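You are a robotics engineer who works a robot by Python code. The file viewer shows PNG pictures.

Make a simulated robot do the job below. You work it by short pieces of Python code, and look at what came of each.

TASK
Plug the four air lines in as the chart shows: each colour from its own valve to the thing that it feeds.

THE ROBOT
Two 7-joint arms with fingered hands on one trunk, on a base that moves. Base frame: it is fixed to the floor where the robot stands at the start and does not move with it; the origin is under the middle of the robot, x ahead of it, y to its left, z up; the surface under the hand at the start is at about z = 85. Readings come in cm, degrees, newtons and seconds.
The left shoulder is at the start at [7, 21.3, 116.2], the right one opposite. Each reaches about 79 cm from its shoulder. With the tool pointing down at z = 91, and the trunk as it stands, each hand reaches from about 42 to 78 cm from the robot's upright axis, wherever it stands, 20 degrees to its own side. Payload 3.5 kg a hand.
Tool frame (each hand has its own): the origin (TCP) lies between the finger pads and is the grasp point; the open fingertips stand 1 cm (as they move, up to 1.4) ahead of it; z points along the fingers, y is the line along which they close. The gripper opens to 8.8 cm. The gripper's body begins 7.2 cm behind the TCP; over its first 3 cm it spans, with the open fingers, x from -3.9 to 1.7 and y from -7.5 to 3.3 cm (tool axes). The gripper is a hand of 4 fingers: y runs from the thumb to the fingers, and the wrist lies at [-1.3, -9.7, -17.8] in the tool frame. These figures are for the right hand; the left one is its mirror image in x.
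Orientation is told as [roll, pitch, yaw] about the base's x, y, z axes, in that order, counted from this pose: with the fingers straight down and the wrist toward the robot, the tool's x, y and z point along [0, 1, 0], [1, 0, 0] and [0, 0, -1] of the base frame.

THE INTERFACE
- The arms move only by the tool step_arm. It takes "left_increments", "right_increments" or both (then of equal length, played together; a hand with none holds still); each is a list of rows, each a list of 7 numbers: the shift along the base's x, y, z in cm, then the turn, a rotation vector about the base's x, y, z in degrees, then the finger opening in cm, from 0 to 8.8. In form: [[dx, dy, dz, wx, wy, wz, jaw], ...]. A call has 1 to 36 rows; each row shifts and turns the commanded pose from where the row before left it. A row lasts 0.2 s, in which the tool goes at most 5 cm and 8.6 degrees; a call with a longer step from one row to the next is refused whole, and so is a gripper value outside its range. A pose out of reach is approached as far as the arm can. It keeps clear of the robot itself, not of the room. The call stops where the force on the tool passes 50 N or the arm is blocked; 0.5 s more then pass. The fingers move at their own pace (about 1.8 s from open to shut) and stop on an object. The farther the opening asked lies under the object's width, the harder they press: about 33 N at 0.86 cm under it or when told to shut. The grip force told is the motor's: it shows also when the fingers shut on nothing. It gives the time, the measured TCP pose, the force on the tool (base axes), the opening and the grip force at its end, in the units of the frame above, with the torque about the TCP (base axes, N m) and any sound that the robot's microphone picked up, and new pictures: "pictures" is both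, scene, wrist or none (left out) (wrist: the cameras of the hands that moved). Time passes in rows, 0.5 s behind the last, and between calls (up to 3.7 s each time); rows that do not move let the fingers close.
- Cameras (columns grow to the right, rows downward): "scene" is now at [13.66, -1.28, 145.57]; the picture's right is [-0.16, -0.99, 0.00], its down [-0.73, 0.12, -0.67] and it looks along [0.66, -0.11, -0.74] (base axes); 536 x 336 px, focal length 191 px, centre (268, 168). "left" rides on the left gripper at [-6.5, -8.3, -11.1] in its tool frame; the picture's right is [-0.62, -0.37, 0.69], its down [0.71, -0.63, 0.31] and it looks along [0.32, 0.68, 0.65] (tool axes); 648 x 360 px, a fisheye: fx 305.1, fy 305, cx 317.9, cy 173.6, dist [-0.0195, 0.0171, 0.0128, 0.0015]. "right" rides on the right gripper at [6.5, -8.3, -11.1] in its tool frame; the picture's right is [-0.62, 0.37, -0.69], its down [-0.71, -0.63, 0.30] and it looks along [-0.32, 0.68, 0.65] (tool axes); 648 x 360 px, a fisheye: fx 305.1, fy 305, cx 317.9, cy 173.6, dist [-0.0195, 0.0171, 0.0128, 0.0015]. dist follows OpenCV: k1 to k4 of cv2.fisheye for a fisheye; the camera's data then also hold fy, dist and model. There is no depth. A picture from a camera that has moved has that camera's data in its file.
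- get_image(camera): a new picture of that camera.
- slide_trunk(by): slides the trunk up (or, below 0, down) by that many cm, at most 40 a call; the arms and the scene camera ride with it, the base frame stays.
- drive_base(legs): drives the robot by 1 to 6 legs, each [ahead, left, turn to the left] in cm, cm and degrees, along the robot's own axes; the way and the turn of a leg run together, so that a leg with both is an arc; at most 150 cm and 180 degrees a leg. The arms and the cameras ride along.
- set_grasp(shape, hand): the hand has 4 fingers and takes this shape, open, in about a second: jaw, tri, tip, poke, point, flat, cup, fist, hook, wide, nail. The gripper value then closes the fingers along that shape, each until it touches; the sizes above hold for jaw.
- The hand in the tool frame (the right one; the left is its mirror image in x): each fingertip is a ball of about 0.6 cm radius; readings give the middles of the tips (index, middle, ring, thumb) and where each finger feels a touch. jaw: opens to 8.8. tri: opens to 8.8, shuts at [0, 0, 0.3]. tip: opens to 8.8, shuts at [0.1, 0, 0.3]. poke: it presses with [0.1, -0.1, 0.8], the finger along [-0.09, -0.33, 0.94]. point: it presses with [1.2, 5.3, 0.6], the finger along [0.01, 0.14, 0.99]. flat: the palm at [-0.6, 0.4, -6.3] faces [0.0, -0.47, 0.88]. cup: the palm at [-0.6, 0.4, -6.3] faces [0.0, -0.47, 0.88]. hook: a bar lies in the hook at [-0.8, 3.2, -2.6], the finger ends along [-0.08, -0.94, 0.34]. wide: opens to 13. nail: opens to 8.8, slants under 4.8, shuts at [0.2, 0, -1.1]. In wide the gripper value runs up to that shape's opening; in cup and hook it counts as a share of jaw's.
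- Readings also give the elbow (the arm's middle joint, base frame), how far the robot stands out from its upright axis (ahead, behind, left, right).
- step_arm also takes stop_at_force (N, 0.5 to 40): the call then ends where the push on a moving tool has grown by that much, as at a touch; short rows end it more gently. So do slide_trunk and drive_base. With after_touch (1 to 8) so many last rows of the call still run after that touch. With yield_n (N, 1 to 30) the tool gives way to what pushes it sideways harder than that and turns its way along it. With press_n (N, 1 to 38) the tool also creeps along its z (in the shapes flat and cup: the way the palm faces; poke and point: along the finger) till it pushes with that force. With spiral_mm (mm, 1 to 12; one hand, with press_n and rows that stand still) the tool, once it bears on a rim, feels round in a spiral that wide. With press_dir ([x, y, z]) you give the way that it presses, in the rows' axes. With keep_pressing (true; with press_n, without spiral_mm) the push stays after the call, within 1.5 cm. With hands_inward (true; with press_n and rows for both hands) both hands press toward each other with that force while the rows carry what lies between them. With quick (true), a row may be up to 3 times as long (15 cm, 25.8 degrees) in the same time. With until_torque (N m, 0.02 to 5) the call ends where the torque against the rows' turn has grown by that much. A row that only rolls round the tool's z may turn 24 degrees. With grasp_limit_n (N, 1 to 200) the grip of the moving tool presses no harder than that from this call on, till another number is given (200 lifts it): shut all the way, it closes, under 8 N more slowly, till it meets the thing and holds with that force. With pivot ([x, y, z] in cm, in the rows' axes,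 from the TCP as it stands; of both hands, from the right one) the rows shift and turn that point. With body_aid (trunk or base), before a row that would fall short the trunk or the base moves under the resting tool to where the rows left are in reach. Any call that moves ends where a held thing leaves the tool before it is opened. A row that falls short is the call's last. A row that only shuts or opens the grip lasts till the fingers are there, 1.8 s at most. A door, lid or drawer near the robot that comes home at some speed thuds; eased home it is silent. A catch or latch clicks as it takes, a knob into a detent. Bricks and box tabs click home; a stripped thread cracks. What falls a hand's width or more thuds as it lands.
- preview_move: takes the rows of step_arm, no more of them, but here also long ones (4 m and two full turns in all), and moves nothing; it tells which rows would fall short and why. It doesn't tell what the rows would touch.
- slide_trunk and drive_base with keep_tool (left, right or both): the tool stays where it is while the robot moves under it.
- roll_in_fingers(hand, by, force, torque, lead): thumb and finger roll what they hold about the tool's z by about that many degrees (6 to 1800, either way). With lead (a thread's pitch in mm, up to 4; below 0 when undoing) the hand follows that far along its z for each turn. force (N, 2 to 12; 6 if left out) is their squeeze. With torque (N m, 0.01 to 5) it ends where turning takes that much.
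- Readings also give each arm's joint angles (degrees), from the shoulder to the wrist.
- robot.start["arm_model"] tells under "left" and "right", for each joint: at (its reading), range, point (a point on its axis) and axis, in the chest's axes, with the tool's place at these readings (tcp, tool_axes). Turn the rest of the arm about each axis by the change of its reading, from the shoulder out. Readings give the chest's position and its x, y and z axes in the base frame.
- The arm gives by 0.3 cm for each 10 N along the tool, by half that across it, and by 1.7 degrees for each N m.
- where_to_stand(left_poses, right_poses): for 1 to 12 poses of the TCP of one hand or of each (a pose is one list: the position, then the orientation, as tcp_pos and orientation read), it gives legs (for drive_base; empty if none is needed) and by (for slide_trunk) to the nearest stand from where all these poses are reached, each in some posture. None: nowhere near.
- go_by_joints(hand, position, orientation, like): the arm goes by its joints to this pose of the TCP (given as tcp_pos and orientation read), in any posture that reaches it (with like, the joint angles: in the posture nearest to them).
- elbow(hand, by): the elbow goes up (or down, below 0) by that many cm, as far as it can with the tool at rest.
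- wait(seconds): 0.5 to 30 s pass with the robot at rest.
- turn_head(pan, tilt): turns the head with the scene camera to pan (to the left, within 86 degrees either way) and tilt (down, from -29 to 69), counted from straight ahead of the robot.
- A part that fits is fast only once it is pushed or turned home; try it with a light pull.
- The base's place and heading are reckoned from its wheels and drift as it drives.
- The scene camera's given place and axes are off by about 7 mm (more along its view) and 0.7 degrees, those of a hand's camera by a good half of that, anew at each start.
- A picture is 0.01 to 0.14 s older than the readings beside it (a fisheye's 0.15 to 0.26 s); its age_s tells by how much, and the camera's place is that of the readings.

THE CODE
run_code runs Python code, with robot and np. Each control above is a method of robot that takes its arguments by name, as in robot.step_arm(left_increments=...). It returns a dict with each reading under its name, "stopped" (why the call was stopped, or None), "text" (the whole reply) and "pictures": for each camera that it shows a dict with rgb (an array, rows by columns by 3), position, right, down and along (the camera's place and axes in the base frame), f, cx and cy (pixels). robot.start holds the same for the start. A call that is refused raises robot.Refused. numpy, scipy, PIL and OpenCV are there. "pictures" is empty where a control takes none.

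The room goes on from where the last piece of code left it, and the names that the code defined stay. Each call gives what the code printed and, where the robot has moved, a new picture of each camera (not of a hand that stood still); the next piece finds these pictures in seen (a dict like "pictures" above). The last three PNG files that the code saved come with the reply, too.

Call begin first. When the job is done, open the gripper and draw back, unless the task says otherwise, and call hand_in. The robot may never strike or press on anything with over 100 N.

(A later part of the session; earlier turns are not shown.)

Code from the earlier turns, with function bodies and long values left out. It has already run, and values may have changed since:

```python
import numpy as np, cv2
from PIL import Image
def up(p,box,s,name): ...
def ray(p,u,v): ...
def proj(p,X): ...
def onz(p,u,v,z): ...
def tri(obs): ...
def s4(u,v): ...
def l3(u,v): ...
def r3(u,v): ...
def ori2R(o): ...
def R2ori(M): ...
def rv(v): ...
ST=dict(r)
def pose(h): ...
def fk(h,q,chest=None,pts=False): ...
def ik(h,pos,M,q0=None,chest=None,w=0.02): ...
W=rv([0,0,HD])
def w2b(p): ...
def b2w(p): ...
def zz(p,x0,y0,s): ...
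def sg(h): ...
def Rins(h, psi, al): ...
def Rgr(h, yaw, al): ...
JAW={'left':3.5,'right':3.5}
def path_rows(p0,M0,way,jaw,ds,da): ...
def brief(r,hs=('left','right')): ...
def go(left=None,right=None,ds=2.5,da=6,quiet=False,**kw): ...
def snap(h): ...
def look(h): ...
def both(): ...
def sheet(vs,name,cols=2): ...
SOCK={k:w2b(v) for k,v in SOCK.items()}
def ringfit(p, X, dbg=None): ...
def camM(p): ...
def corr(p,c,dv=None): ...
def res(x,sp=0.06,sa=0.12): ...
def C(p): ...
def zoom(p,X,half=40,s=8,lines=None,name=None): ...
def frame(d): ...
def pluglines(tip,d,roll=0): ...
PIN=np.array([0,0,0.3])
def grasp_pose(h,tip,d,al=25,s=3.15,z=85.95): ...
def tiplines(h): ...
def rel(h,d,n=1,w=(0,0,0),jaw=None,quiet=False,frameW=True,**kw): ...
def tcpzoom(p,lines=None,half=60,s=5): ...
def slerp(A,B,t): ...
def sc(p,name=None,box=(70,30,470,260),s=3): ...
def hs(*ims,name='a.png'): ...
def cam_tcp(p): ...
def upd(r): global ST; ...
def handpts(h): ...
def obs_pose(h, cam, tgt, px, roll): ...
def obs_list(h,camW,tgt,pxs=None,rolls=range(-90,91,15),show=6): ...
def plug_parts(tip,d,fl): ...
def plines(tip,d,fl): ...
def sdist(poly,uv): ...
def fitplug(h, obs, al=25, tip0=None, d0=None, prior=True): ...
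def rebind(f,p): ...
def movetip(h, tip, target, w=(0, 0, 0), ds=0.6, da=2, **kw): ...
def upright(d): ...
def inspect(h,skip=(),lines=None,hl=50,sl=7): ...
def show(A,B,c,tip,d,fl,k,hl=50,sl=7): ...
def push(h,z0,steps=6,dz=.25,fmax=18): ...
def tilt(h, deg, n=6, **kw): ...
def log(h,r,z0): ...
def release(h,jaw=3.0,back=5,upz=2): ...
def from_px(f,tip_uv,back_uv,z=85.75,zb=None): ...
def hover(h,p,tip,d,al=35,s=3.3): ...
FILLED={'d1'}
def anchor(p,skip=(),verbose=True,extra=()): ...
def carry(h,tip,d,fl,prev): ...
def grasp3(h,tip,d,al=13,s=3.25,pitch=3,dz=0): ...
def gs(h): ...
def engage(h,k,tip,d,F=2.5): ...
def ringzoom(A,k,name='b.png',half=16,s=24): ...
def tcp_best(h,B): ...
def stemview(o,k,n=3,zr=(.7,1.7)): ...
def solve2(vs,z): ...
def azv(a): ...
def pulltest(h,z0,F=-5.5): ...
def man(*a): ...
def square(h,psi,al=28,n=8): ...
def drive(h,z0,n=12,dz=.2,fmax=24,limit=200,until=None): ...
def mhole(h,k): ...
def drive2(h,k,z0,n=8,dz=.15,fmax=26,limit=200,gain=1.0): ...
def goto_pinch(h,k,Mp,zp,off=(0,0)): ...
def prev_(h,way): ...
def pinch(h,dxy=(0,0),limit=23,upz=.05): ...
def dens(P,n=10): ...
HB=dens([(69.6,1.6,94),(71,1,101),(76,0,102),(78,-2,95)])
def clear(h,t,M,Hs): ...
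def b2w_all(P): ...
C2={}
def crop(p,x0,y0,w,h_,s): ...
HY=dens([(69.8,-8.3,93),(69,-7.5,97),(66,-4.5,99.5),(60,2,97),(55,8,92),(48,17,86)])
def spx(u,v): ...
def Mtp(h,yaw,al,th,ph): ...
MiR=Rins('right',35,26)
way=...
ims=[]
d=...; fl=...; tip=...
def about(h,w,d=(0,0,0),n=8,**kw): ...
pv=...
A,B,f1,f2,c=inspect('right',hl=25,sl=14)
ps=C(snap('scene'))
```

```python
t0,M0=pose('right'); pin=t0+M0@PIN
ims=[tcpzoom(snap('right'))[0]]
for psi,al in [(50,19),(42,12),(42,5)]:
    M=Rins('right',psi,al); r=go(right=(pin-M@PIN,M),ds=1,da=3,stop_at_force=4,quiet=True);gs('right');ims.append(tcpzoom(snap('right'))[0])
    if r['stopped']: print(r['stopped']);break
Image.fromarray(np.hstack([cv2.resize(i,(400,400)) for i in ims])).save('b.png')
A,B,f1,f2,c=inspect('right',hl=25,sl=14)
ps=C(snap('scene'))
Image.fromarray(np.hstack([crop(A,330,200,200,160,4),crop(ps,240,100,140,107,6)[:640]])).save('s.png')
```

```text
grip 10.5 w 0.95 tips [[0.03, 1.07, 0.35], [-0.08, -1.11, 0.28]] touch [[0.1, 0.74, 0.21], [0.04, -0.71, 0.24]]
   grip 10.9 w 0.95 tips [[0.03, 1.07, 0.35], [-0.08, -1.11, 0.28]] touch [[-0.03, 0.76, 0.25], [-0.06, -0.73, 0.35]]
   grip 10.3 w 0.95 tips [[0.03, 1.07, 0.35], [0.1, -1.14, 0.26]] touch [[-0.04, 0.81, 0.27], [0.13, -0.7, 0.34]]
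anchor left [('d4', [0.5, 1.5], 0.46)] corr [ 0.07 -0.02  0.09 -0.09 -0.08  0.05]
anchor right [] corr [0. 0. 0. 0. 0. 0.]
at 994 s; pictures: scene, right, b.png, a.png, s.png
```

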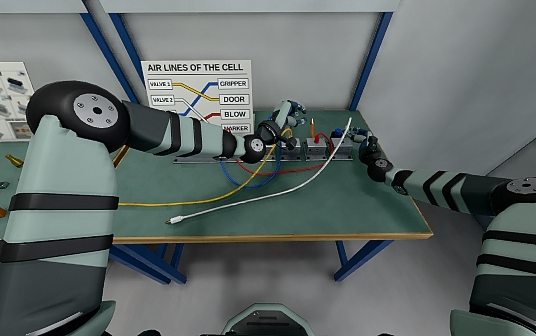

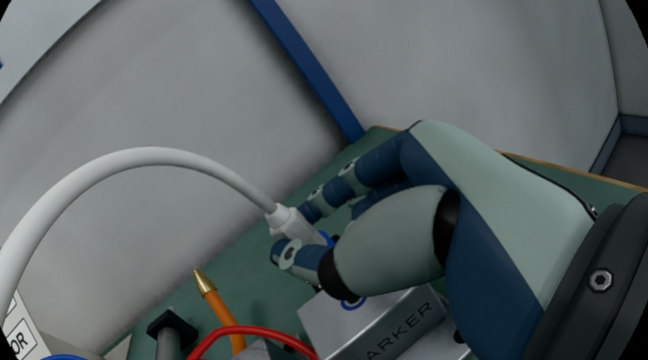

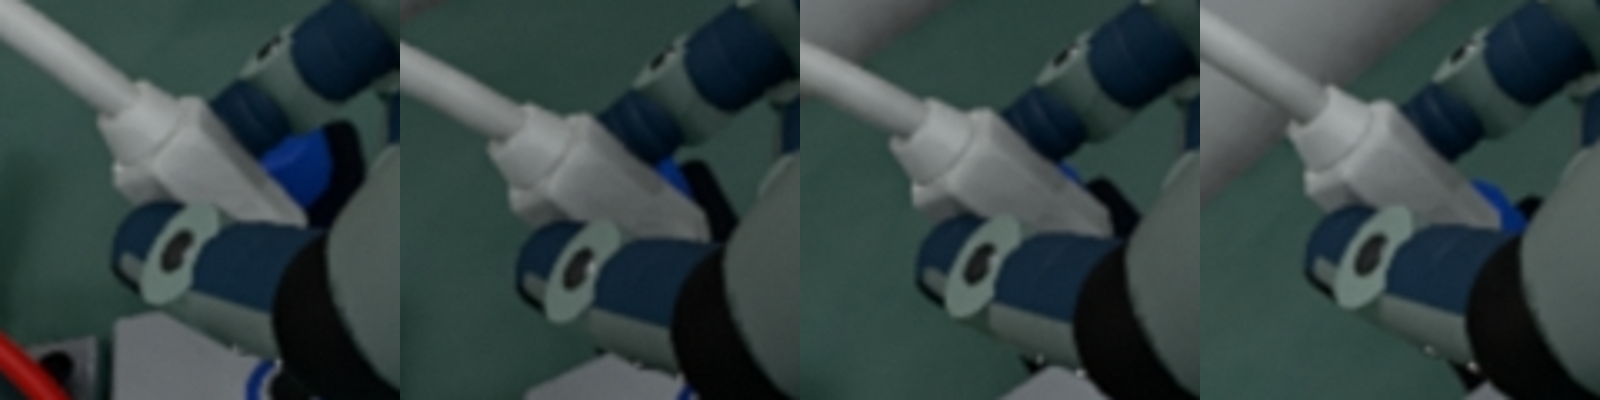

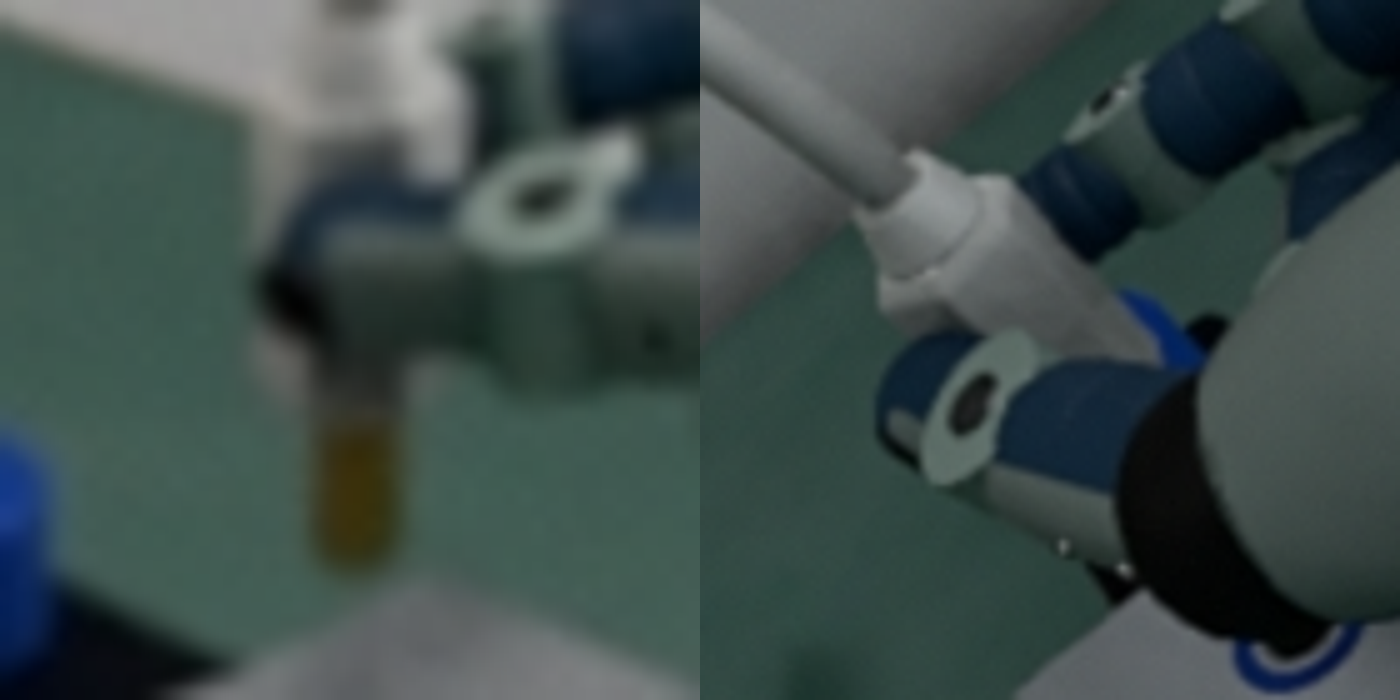

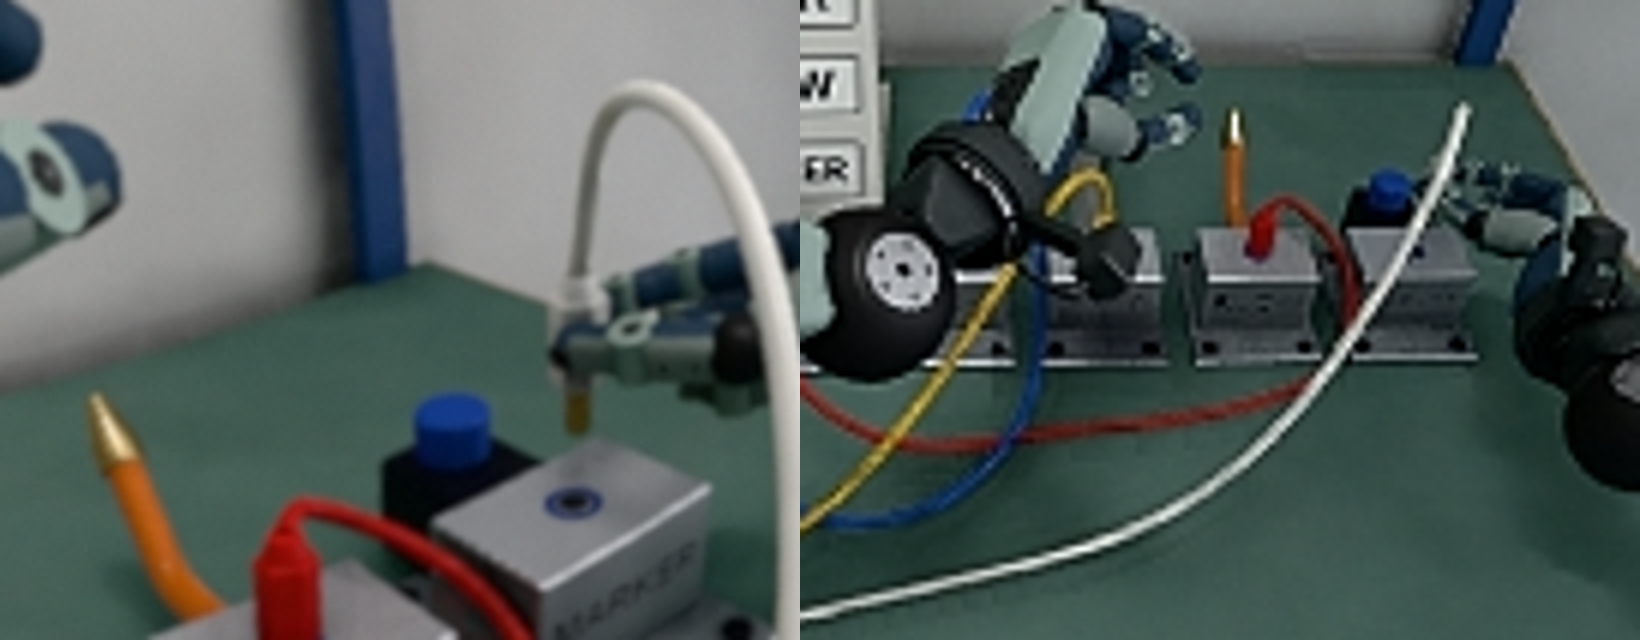

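```python
M=Rins('right',58,6); r=go(right=(pin-M@PIN+[0,0,-.6],M),ds=1,da=3,stop_at_force=4);gs('right')
print('elbow',b2w(ST['right_elbow']) if 'right_elbow' in ST else [k for k in ST if 'elb' in k], 'lowest hand z',(pose('right')[0]+handpts('right')@M.T)[:,2].min().round(1))
A,B,f1,f2,c=inspect('right',hl=25,sl=14)
```

```text
right W [ 70.31 -28.59  95.06] ori [83.8, -0.2, -41.2] F [0.3, -0.8, -0.1] M [0.04, -0.01, 0.03] w 0.94 g 10.2
   right_touch [[0.02, 0.76, 0.36], None, None, [0.03, -0.72, 0.31]]
   grip 10.2 w 0.94 tips [[0.03, 1.07, 0.35], [0.08, -1.09, 0.17]] touch [[0.02, 0.76, 0.36], [0.03, -0.72, 0.31]]
elbow [ 28.78 -41.05 111.12] lowest hand z 91.5
anchor left [('d4', [0.4, 1.4], 0.46)] corr [ 0.06 -0.02  0.09 -0.09 -0.07  0.05]
anchor right [] corr [0. 0. 0. 0. 0. 0.]
at 996 s; pictures: scene, right, a.png
```

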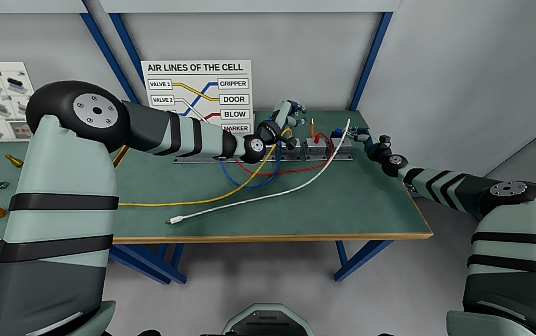

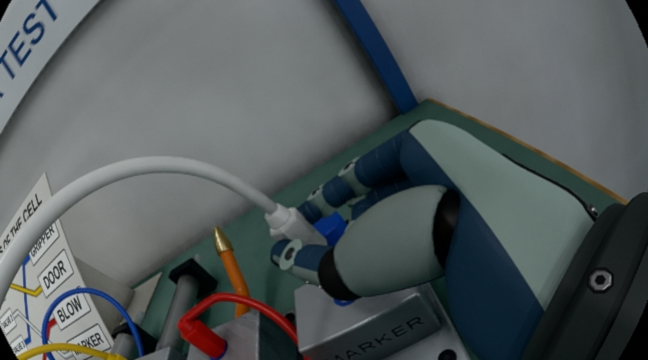

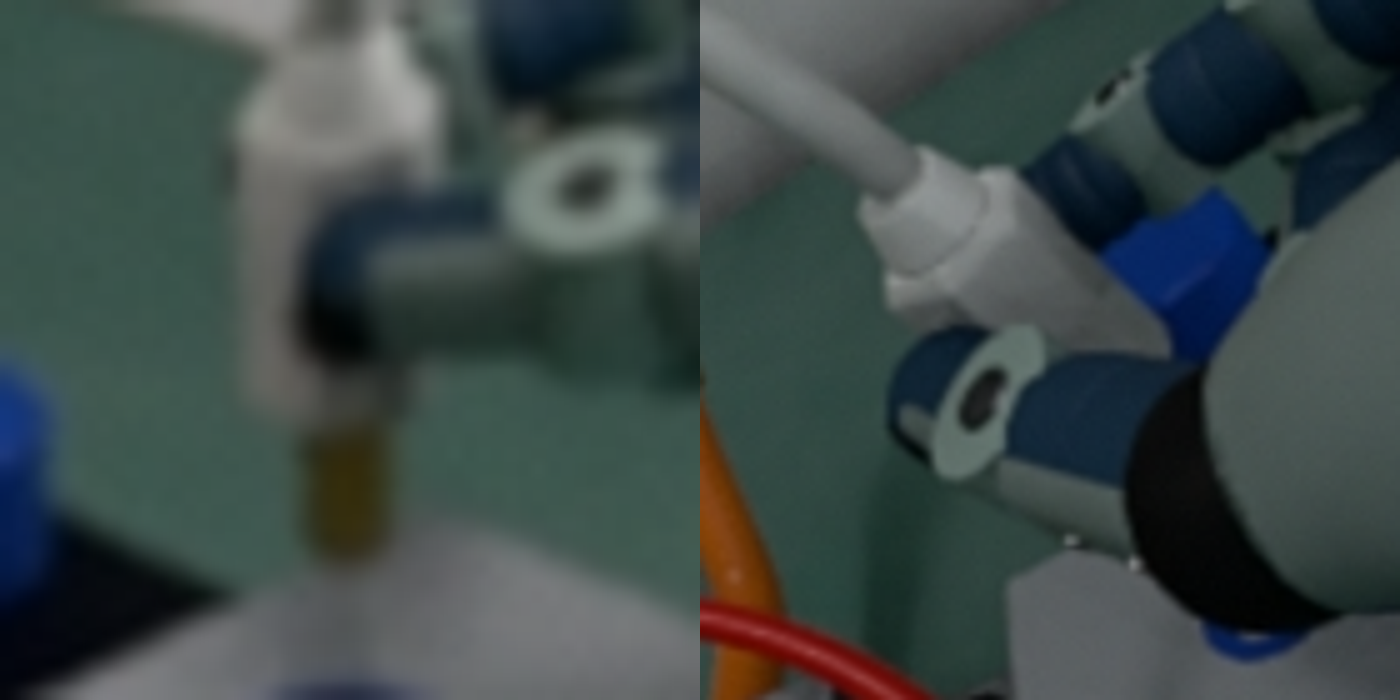

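```python
tip,d,fl=fitplug('right',[(f1,'tip',346,545),(f1,'hex',236,150),(f1,'hex',243,390),(f1,'hex',442,120),(f1,'stem',303,490),(f1,'stem',392,490),(f2,'hex',322,180),(f2,'hex',462,325),(f2,'hex',187,300),(f2,'col',195,180)],al=5)
print((tip-SOCK['d4'])@W)
HW=dens([(70.4,-28.3,97),(69,-27.7,102),(65,-26,105),(60,-24,102),(55,-21,95),(50,-15,87)])
HD3=dens([(70,-18.3,94),(72,-21,95),(70,-24,90)])
CH=np.array([(77.5,y,z) for y in np.arange(6,20,2) for z in np.arange(86,122,2)],float)
for nm,cam,px,roll in [('g1',(63,0,112),(470,320),0),('g2',(62,-3,111),(470,320),0),('g3',(61,-4,111),(470,320),0),('g4',(62,-2,110),(440,320),10),('g5',(50,-11,107),(470,300),0),('g6',(51,-11,107),(470,300),0)]:
    t,M=obs_pose('left',w2b(np.array(cam,float)),SOCK['d4']+[0,0,1],px,roll); C2[nm]=(t,M)
    q,e=ik('left',t,M)
    print(nm,b2w(t),clear('left',t,M,[HW,HY,HB,HD3,CH]),q.round(0),round(e,2))
```

```text
tip W [ 70.71 -28.55  91.92] dir W [ 0.02 -0.07 -1.  ] tilt 4.1 | tool tip [-3.1   0.3   0.61] dir [-1.    0.05  0.06] sd [0.05 0.04 0.03 0.02 0.01]
  res [ 0.2 -0.5 -0.  -0.4 -0.3 -0.9 -1.2  0.1 -0.3  0.   0.2  0.1 -0.9  0.1 -0.   0.8]
[ 0.3  -0.26  1.72]
g1 [ 72.8  -10.96 107.91] [16.4, 8.3, 4.0, 14.7, 6.5] [ 89.  -6.  90.  11.   0. -48. -53.] 2.61
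g2 [ 72.46 -13.22 106.64] [14.1, 6.5, 4.1, 12.4, 8.1] [ 89.  -9.  89.  11.   0. -43. -53.] 1.83
g3 [ 71.93 -13.66 106.5 ] [13.5, 5.9, 4.8, 12.1, 9.5] [ 89.  -9.  89.  12.  -0. -40. -52.] 0.79
g4 [ 70.61 -14.14 106.64] [12.4, 6.4, 4.2, 12.0, 5.7] [ 88.  -8.  91.  11.   0. -53. -60.] 3.4
g5 [ 64.37 -14.35 103.1 ] [9.3, 6.7, 10.4, 10.6, 17.0] [ 96.  12.  68.  83. -15.  38. -41.] 0.0
g6 [ 65.24 -14.67 102.93] [9.3, 6.7, 9.9, 10.0, 16.3] [ 96.  10.  67.  79. -14.  35. -39.] 0.0
at 996 s; pictures: none, as the robot has not moved
```

```python
r=movetip('right',tip,SOCK['d4']+[0,0,.65],upright(d)*.7,stop_at_force=4)
for nm,cam,px,roll in [('ga',(39,-21,107),(480,320),-10),('gb',(57,-6,109),(470,320),0)]:
    t,M=obs_pose('left',w2b(np.array(cam,float)),SOCK['d4']+[0,0,1],px,roll); C2[nm]=(t,M)
    q,e=ik('left',t,M)
    print(nm,b2w(t),clear('left',t,M,[HW,HY,HB,HD3,CH]),q.round(0),round(e,2))
OLA=C2['ga'];OLB=C2['gb']; mid=(w2b(np.array([60,-11,107.])),slerp(OLB[1],OLA[1],.45))
print(prev_('left',[OLA,mid,OLB]))
r=go(left=[OLA],stop_at_force=5);upd(robot.wait(seconds=.5))
va=stemview('left','d4',zr=(.8,1.5))
r=go(left=[mid,OLB],ds=3,da=7,stop_at_force=5);upd(robot.wait(seconds=.5))
vb=stemview('left','d4',zr=(.8,1.5))
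e,s_=solve2([va,vb],.65)
hs(va['im'],vb['im'])
```

```text
right W [ 70.15 -28.42  93.88] ori [85.7, 1.8, -41.4] F [-0.7, 0.6, 0.0] M [0.03, -0.01, 0.02] w 0.94 g 10.5
   right_touch [[-0.02, 0.73, 0.37], None, None, [-0.04, -0.75, 0.37]]
ga [ 53.21 -16.33 103.98] [7.9, 15.1, 21.9, 18.8, 29.8] [ 94.  -8.  75.  95.   6. 105. -21.] 0.0
gb [ 69.53 -13.82 105.15] [12.3, 3.1, 7.7, 10.8, 11.8] [ 92.   7.  72.  52. -15.  -6. -39.] 0.0
every row is in reach
  left W [ 53.29 -16.06 104.05] ori [-68.2, -37.4, 40.5] F [-0.5, 0.3, -1.0] M [0.0, 0.0, 0.0] w 0.91 g 0.0
   right_touch [[-0.02, 0.87, 0.33], None, None, [0.01, -0.63, 0.21]]
 view az -14 el 27 ring 0.016 1.26 stem at z=0.8 -0.148 lean -0.9
  left W [ 69.47 -14.07 104.94] ori [-53.9, -39.2, -21.2] F [-0.4, -0.6, 0.7] M [-0.02, -0.02, 0.0] w 0.91 g 0.0
   right_touch [[-0.06, 0.78, 0.31], None, None, [0.08, -0.71, 0.32]]
 view az -59 el 35 ring -0.009 1.2 stem at z=0.8 -0.036 lean -3.0
tip offset W [-0.07  0.17] top leans W (deg) [3.5 0.1]
at 1011 s; pictures: scene, right, left, a.png
```

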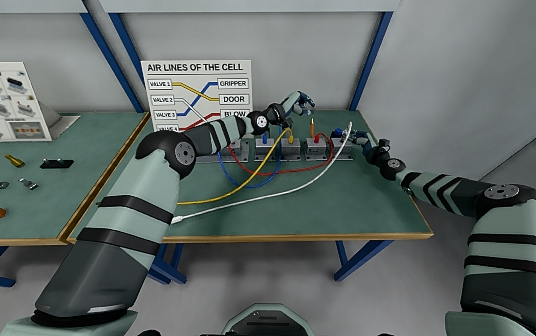

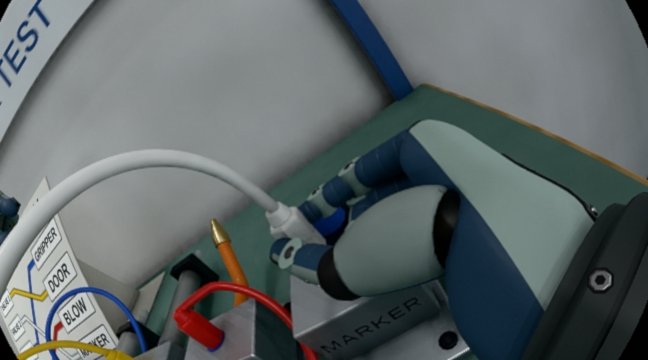

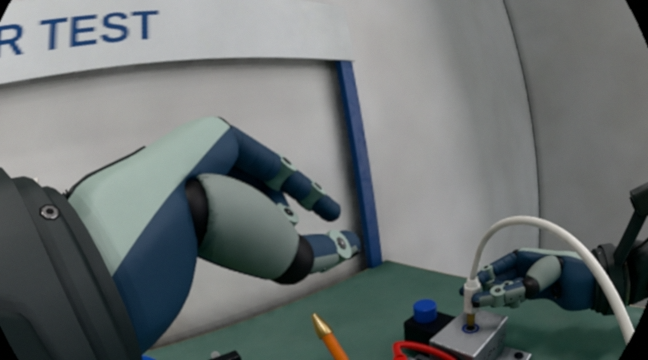

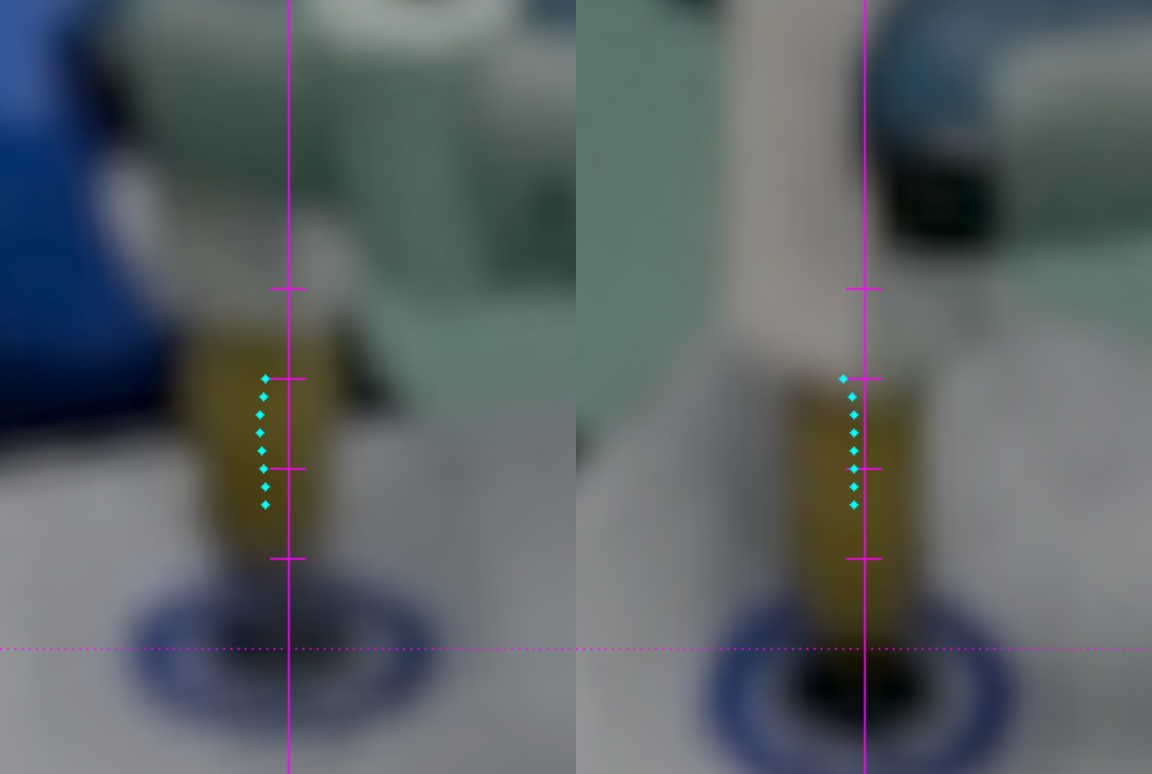

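```python
e=man((va,283,266),(vb,861,856))
rel('right',[-e[0],-e[1],-.4],4,stop_at_force=3);upd(robot.wait(seconds=.5))
vb=stemview('left','d4',zr=(.5,1.0))
r=go(left=[mid,OLA],ds=3,da=7,stop_at_force=5,quiet=True);upd(robot.wait(seconds=.5))
va=stemview('left','d4',zr=(.5,1.0))
e,s_=solve2([va,vb],.25);gs('right')
hs(va['im'],vb['im'])
```

```text
offset W [-0.03  0.1 ]
  right W [ 70.24 -28.51  93.57] ori [85.7, 1.8, -41.4] F [0.2, -0.4, -0.7] M [0.0, 0.0, 0.02] w 0.95 g 10.1
   right_touch [[0.01, 0.88, 0.28], None, None, [0.03, -0.71, 0.36]]
 view az -59 el 35 ring -0.046 1.24 stem at z=0.5 -0.075 lean -0.5
 view az -13 el 28 ring -0.07 1.24 stem at z=0.5 -0.082 lean 0.2
tip offset W [0.04 0.08] top leans W (deg) [ 0.9 -0.4]
   grip 10.4 w 0.94 tips [[0.03, 1.07, 0.35], [0.08, -1.09, 0.17]] touch [[0.01, 0.81, 0.26], [-0.06, -0.71, 0.3]]
at 1022 s; pictures: scene, right, left, a.png
```

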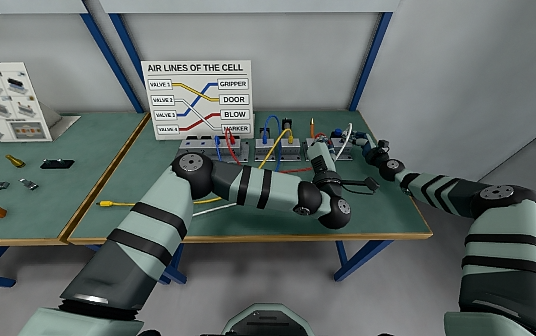

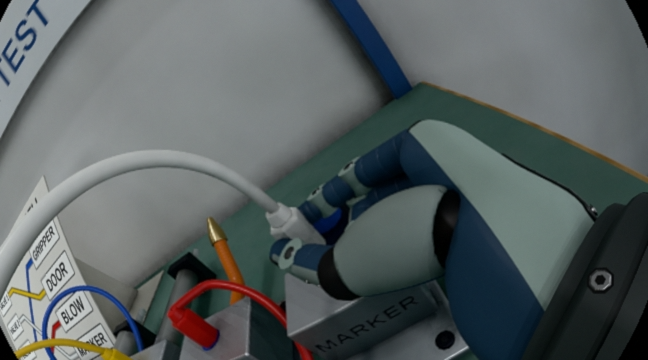

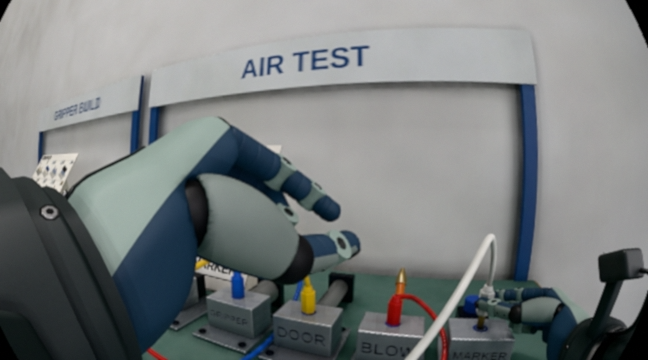

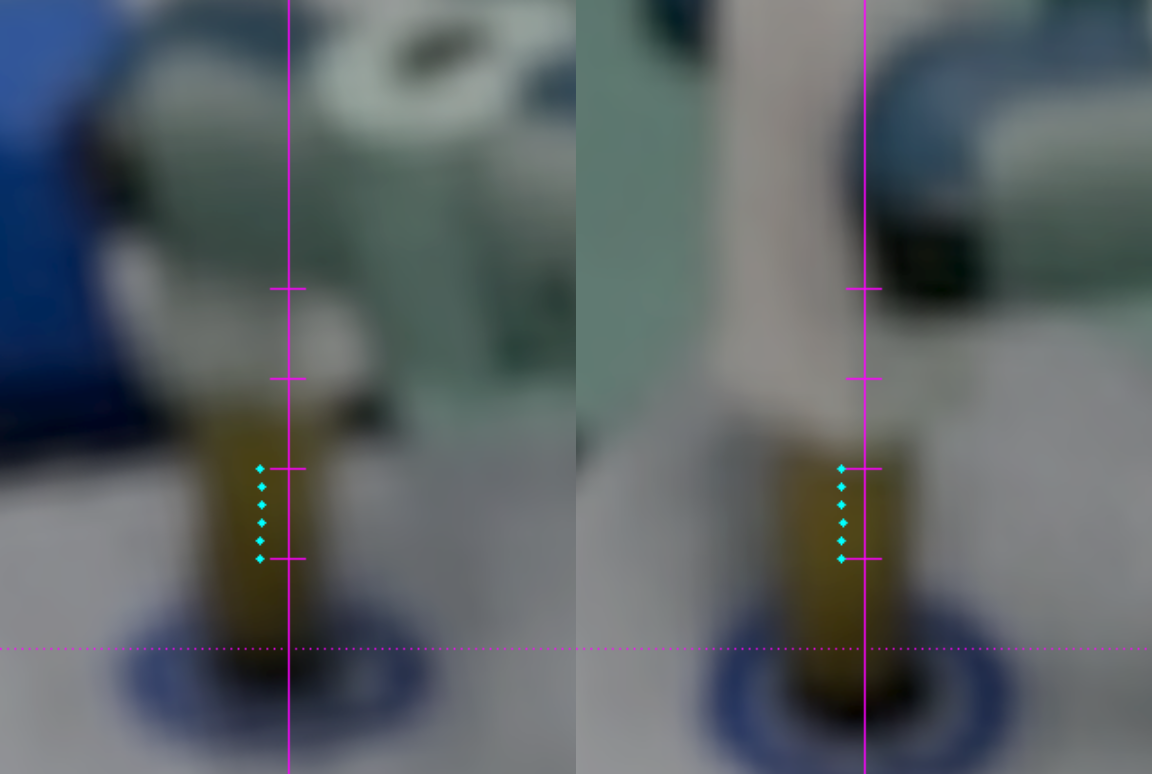

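```python
e=man((va,275,262),(vb,859,847))
rel('right',[-e[0],-e[1],0],2,quiet=True);upd(robot.wait(seconds=.5))
v0=stemview('left','d4',zr=(.5,1.0))
z0=93.3
r=rel('right',[0,0,-1.1],11,stop_at_force=3);log('right',r,z0)
upd(robot.wait(seconds=.5));log('right',ST,z0)
va=stemview('left','d4',zr=(.3,.6))
hs(v0['im'],va['im'])
```

```text
offset W [0.04 0.07]
 view az -13 el 28 ring -0.033 1.25 stem at z=0.5 0.029 lean -1.3
  right W [ 70.02 -28.63  92.85] ori [85.6, 1.8, -41.4] F [0.2, 0.3, 1.1] M [-0.05, 0.01, 0.0] w 0.84 g 18.7
  STOPPED stopped in row 10 (right hand): the force on the tool changed by as much as was asked; the commanded pose now lies on the row's line, as far along as the tool got
   right_touch [[0.02, 0.79, 0.24], None, [-3.04, 1.41, -2.98], [0.03, -0.72, 0.25]]
W [ 70.02 -28.63  92.85] depth 0.45 F [0.1 0.3 1.1] M [-0.05  0.    0.  ] g 18.7  [0.03, 1.07, 0.35] [0.03, -0.97, 0.16] [[-3.04, 1.41, -2.98]] stopped in row 10 (right hand): the force on the tool changed by as much as was asked; the commanded pose now lies on the row's line, as far along as the tool got
W [ 70.   -28.6   92.82] depth 0.48 F [-1.  -0.1  1.1] M [-0.03  0.04  0.  ] g 16.1  [0.04, 1.11, 0.36] [-0.01, -0.96, 0.3] [[-2.97, 1.36, -2.99]] 
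 view az -13 el 28 ring -0.03 1.28 stem at z=0.3 0.026 lean -0.1
at 1027 s; pictures: scene, right, a.png
```

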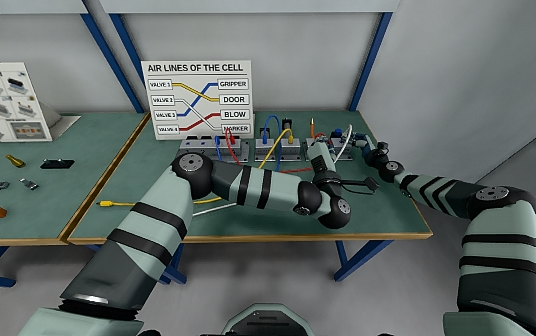

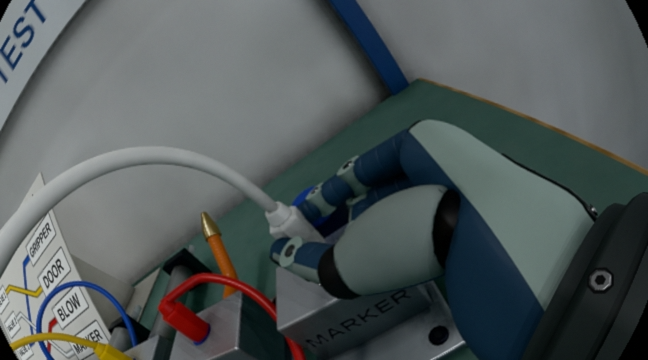

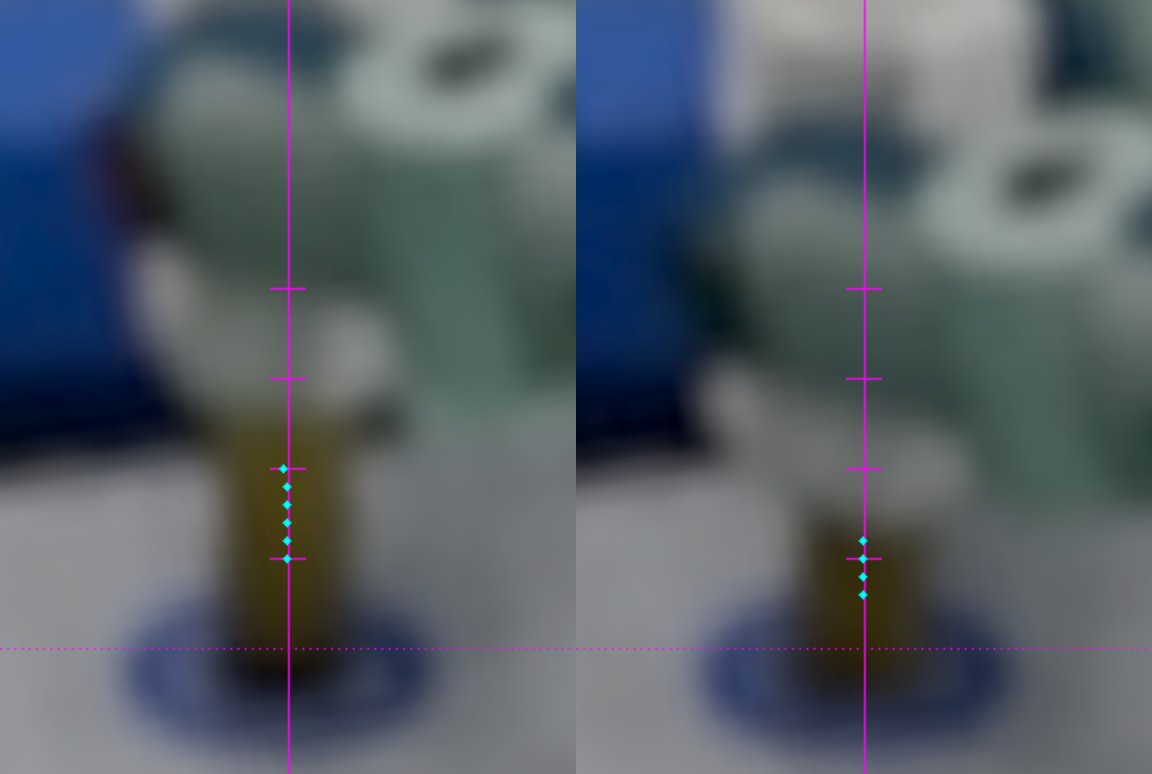

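```python
r=tilt('right',8,n=5,quiet=True);log('right',r,z0)
r=drive('right',z0,n=2,dz=.15,fmax=6,limit=23)
r=tilt('right',8,n=5,quiet=True);log('right',r,z0)
r=drive('right',z0,n=3,dz=.2,fmax=7,limit=26)
va=stemview('left','d4',zr=(.3,.6))
A,B,f1,f2,c=inspect('right',hl=35,sl=10)
Image.fromarray(va['im']).save('b.png')
```

```text
W [ 70.04 -28.64  92.89] depth 0.41 F [0.5 1.  0.1] M [ 0.01 -0.07  0.  ] g 10.4  [0.04, 1.11, 0.36] [0.1, -1.2, 0.31] [] 
W [ 70.14 -28.57  92.8 ] depth 0.5 F [0.1 1.  3. ] M [-0.02 -0.06  0.  ] g 15.1  [0.04, 1.11, 0.36] [0.1, -1.2, 0.31] [] 
W [ 70.16 -28.57  92.64] depth 0.66 F [ 0.8 -1.4  3.5] M [ 0.02 -0.07 -0.01] g 23.0  [0.04, 1.11, 0.36] [0.11, -0.98, 0.19] [] 
W [ 70.16 -28.53  92.62] depth 0.68 F [1.3 0.5 3.2] M [ 0.01 -0.08  0.01] g 23.0  [0.04, 1.11, 0.36] [0.11, -0.98, 0.19] [] 
W [ 70.3 -28.6  92.4] depth 0.9 F [0.8 0.3 3.1] M [ 0.03 -0.07  0.04] g 25.7  [0.04, 1.11, 0.36] [0.11, -0.98, 0.19] [] 
W [ 70.21 -28.51  92.34] depth 0.96 F [0.2 1.4 4.1] M [ 0.04 -0.06  0.04] g 25.7  [0.04, 1.11, 0.36] [0.11, -0.98, 0.19] [] 
W [ 70.22 -28.47  92.2 ] depth 1.1 F [ 1.3 -0.2  5.8] M [ 0.01 -0.07 -0.03] g 25.9  [0.04, 1.11, 0.36] [0.11, -0.98, 0.19] [] 
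 view az -13 el 28 ring 0.003 1.29 stem at z=0.3 0.126 lean 28.5
anchor left [('d4', [-0.5, 0.9], 0.31)] corr [ 0.02 -0.03  0.06 -0.06 -0.05 -0.01]
anchor right [] corr [0. 0. 0. 0. 0. 0.]
at 1033 s; pictures: scene, right, a.png, b.png
```

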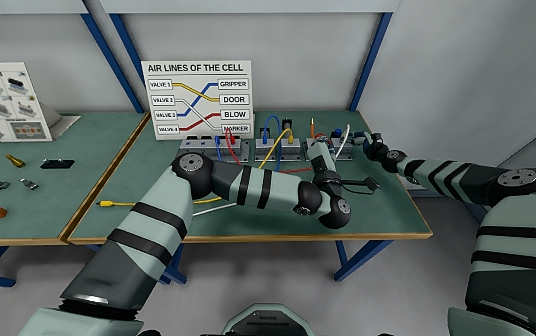

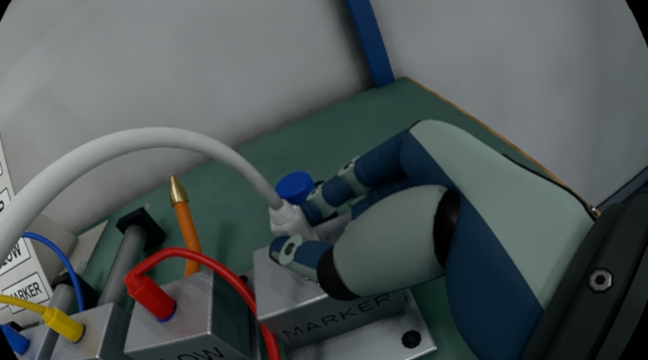

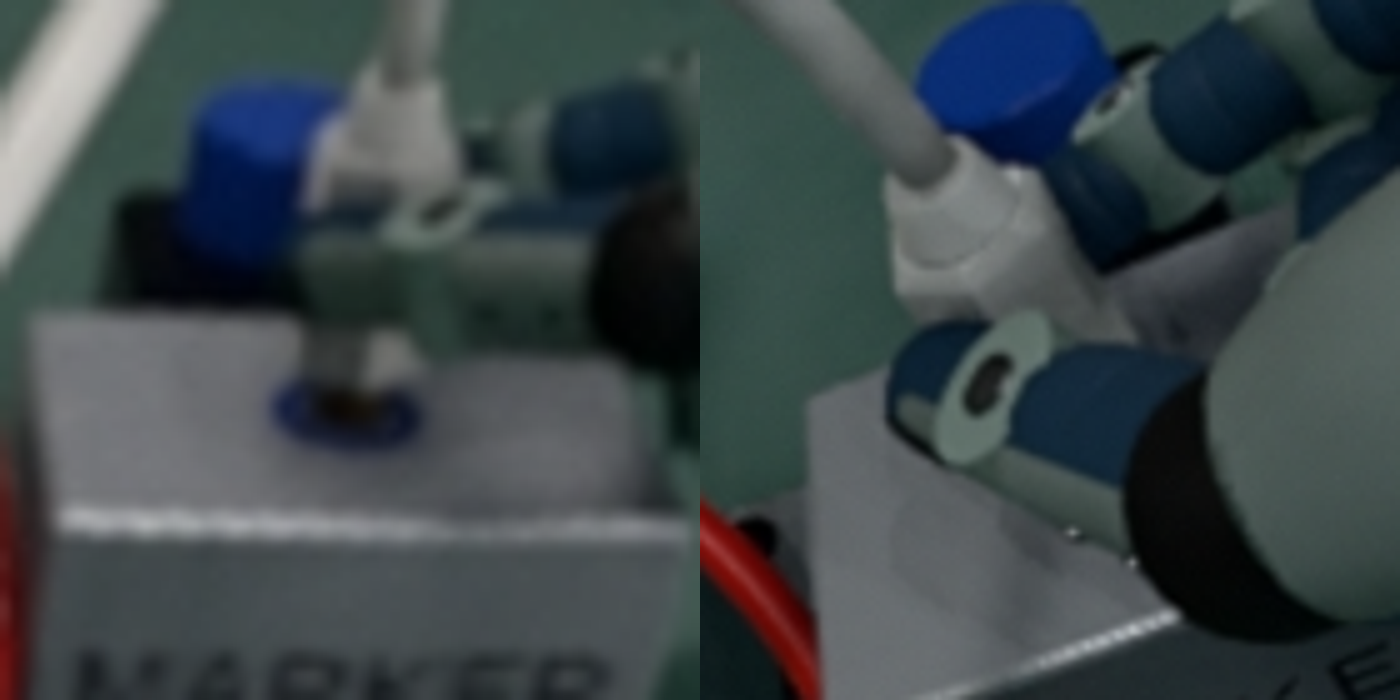

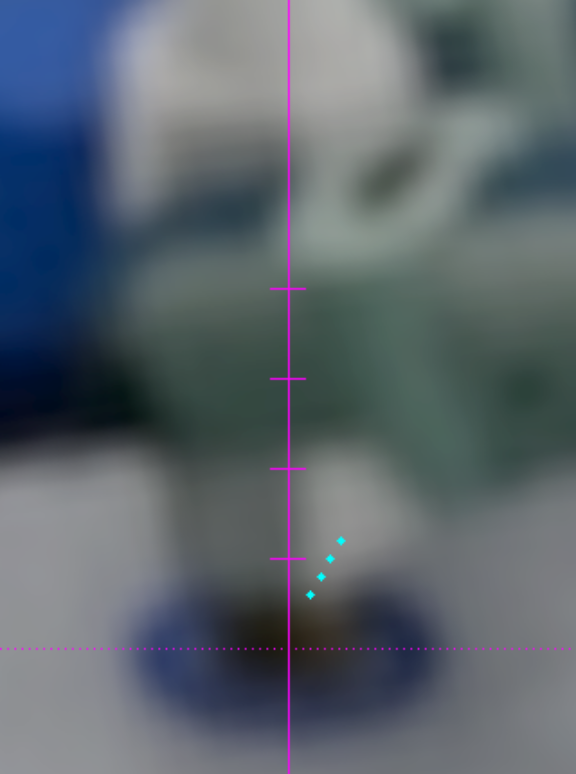

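```python
r=tilt('right',8,n=5,quiet=True);log('right',r,z0)
r=drive('right',z0,n=5,dz=.2,fmax=13,limit=26)
if not r.get('heard'): r=drive('right',z0,n=8,dz=.2,fmax=22,limit=200)
A,B,f1,f2,c=inspect('right',hl=35,sl=10)
```

```text
W [ 70.23 -28.44  92.2 ] depth 1.1 F [2.3 0.7 3.4] M [-0.01 -0.07  0.01] g 25.9  [0.04, 1.11, 0.36] [0.11, -0.98, 0.19] [] 
W [ 70.44 -28.59  92.18] depth 1.12 F [ 0.8 -0.1  5.9] M [ 0.07 -0.03  0.01] g 25.9  [0.04, 1.11, 0.36] [0.11, -0.98, 0.19] [] 
W [ 70.46 -28.6   92.16] depth 1.14 F [-0.8  2.4  8. ] M [ 0.05 -0.07  0.05] g 25.8  [0.04, 1.11, 0.36] [0.11, -0.98, 0.19] [] 
W [ 70.47 -28.58  92.13] depth 1.17 F [-0.7 -0.1 10. ] M [ 0.05 -0.04 -0.02] g 26.3  [0.04, 1.11, 0.36] [0.11, -0.98, 0.19] [] 
W [ 70.29 -28.39  92.16] depth 1.14 F [-0.3 -1.5 12.8] M [ 0.03 -0.06  0.04] g 26.1  [0.04, 1.11, 0.36] [0.11, -0.98, 0.19] [] 
W [ 70.3  -28.4   92.13] depth 1.17 F [-1.4 -1.3 14. ] M [ 0.08 -0.08  0.04] g 26.2  [0.04, 1.11, 0.36] [0.23, -0.95, 0.16] [] 
W [ 70.23 -28.47  91.89] depth 1.41 F [-1.3 -0.1 16.2] M [ 0.07 -0.12  0.03] g 32.4  [0.04, 1.11, 0.36] [0.23, -0.95, 0.16] [] 
W [ 70.26 -28.34  91.81] depth 1.49 F [-2.3  1.2 18.1] M [ 0.06 -0.08  0.04] g 33.4  [0.21, 1.14, 0.32] [0.23, -0.98, 0.14] [] 
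W [ 70.17 -28.48  91.54] depth 1.76 F [-1.2  0.1 14.6] M [ 0.02 -0.17  0.02] g 33.0 snap [0.16, 1.1, 0.25] [0.37, -0.9, 0.16] [] 
anchor left [] corr [0. 0. 0. 0. 0. 0.]
anchor right [] corr [0. 0. 0. 0. 0. 0.]
at 1039 s; pictures: scene, right, a.png
```

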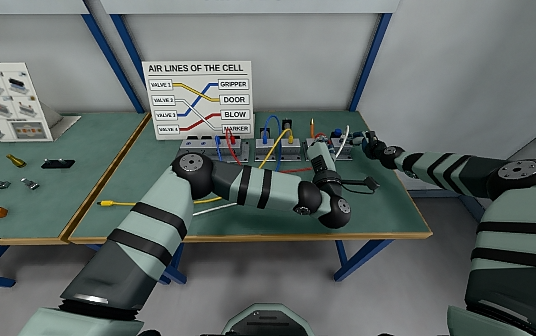

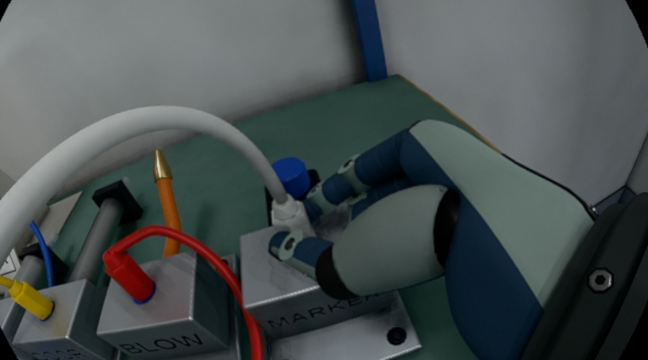

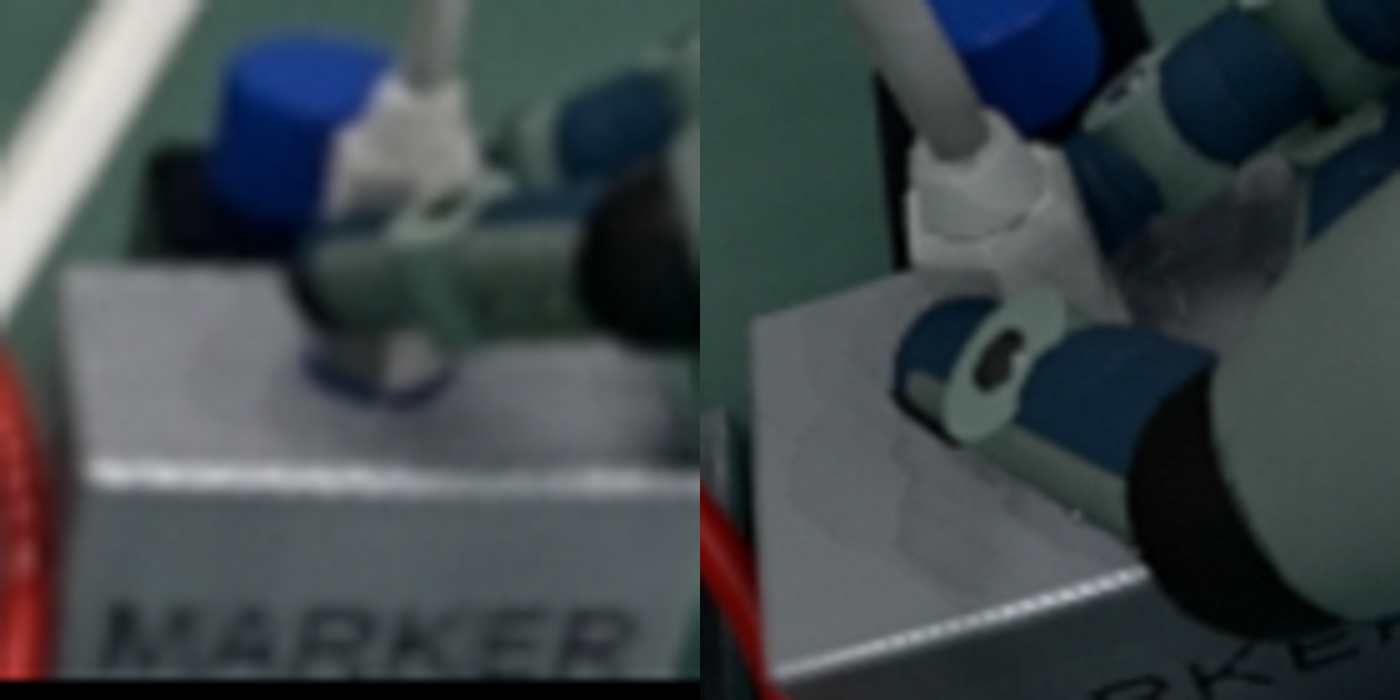

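```python
r=pulltest('right',z0)
FILLED.add('d4')
r=rel('right',[0,0,r['right_force'][2]*.05],2,quiet=True);log('right',r,z0)
r=rel('right',[0,0,0],4,jaw=3.0,quiet=True);gs('right')
t,M=pose('right'); r=rel('right',-M[:,2]*8,8,frameW=False,stop_at_force=4)
r=rel('right',[-3,-3,6],4,stop_at_force=4)
A=look('left'); zoom(A,SOCK['d4']+[0,0,1],35,9,None,'a.png')
JAW['left']=3.0
Ml=Rgr('left',0,8)
way=[(w2b(np.array([52,-8,109.])),slerp(pose('left')[1],Ml,.15)),(w2b(np.array([48,12,108.])),slerp(pose('left')[1],Ml,.55)),(w2b(np.array([42,24,99.])),Ml)]
pv=prev_('left',way);print(pv)
```

```text
W [ 70.14 -28.47  91.61] depth 1.69 F [ 0.8 -0.5  5.7] M [ 0.04 -0.14 -0.03] g 33.6  [0.12, 1.26, 0.32] [0.18, -0.85, 0.2] [] 
W [ 70.12 -28.49  91.66] depth 1.64 F [1.6 1.5 2.5] M [-0.01 -0.1   0.01] g 32.5  [0.12, 1.26, 0.32] [0.07, -0.86, 0.27] [] 
W [ 70.2  -28.42  91.71] depth 1.59 F [2.9 0.8 0.3] M [ 0.03 -0.1   0.  ] g 33.2  [0.12, 1.26, 0.32] [0.15, -0.76, 0.11] [] 
W [ 70.19 -28.44  91.74] depth 1.56 F [ 2.1  0.9 -0.3] M [ 0.02 -0.1  -0.02] g 32.8  [0.12, 1.26, 0.32] [0.15, -0.76, 0.11] [] 
W [ 70.11 -28.38  91.73] depth 1.57 F [ 2.4  0.5 -3.9] M [ 0.04 -0.02 -0.02] g 33.3  [0.12, 1.26, 0.32] [-0.03, -0.77, 0.13] [] 
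W [ 70.07 -28.48  91.91] depth 1.39 F [-0.1  1.5 -7.5] M [ 0.1  -0.02 -0.01] g 33.4  [-0.01, 1.22, 0.32] [-0.03, -0.77, 0.13] [] 
W [ 70.08 -28.46  91.9 ] depth 1.4 F [ 0.2  1.1 -6.3] M [ 0.06 -0.04  0.  ] g 32.7  [-0.01, 1.22, 0.32] [-0.03, -0.77, 0.13] [] 
   grip 0.1 w 3.1 tips [[0.0, 2.11, 0.25], [-0.03, -2.19, 0.31]] touch []
  right W [ 66.38 -34.36  95.71] ori [61.9, 1.5, -42.2] F [-0.8, -0.5, -0.6] M [0.01, -0.01, -0.03] w 3.1 g 0.0
  right W [ 63.35 -37.59 101.87] ori [61.9, 1.5, -42.0] F [-0.4, -0.4, -0.4] M [-0.03, 0.01, 0.03] w 3.1 g 0.0
left hand would fall short: row 11, 12, 13, 14, 15, 16, 17 (row 11: joint 3, 6 at its end (1 is at the shoulder); short by 0.6 cm and 1.0 degrees; another posture of the arm reaches the last pose; with body_aid the robot looks for a place from which the rows are in reach)
at 1052 s; pictures: scene, right, a.png
```

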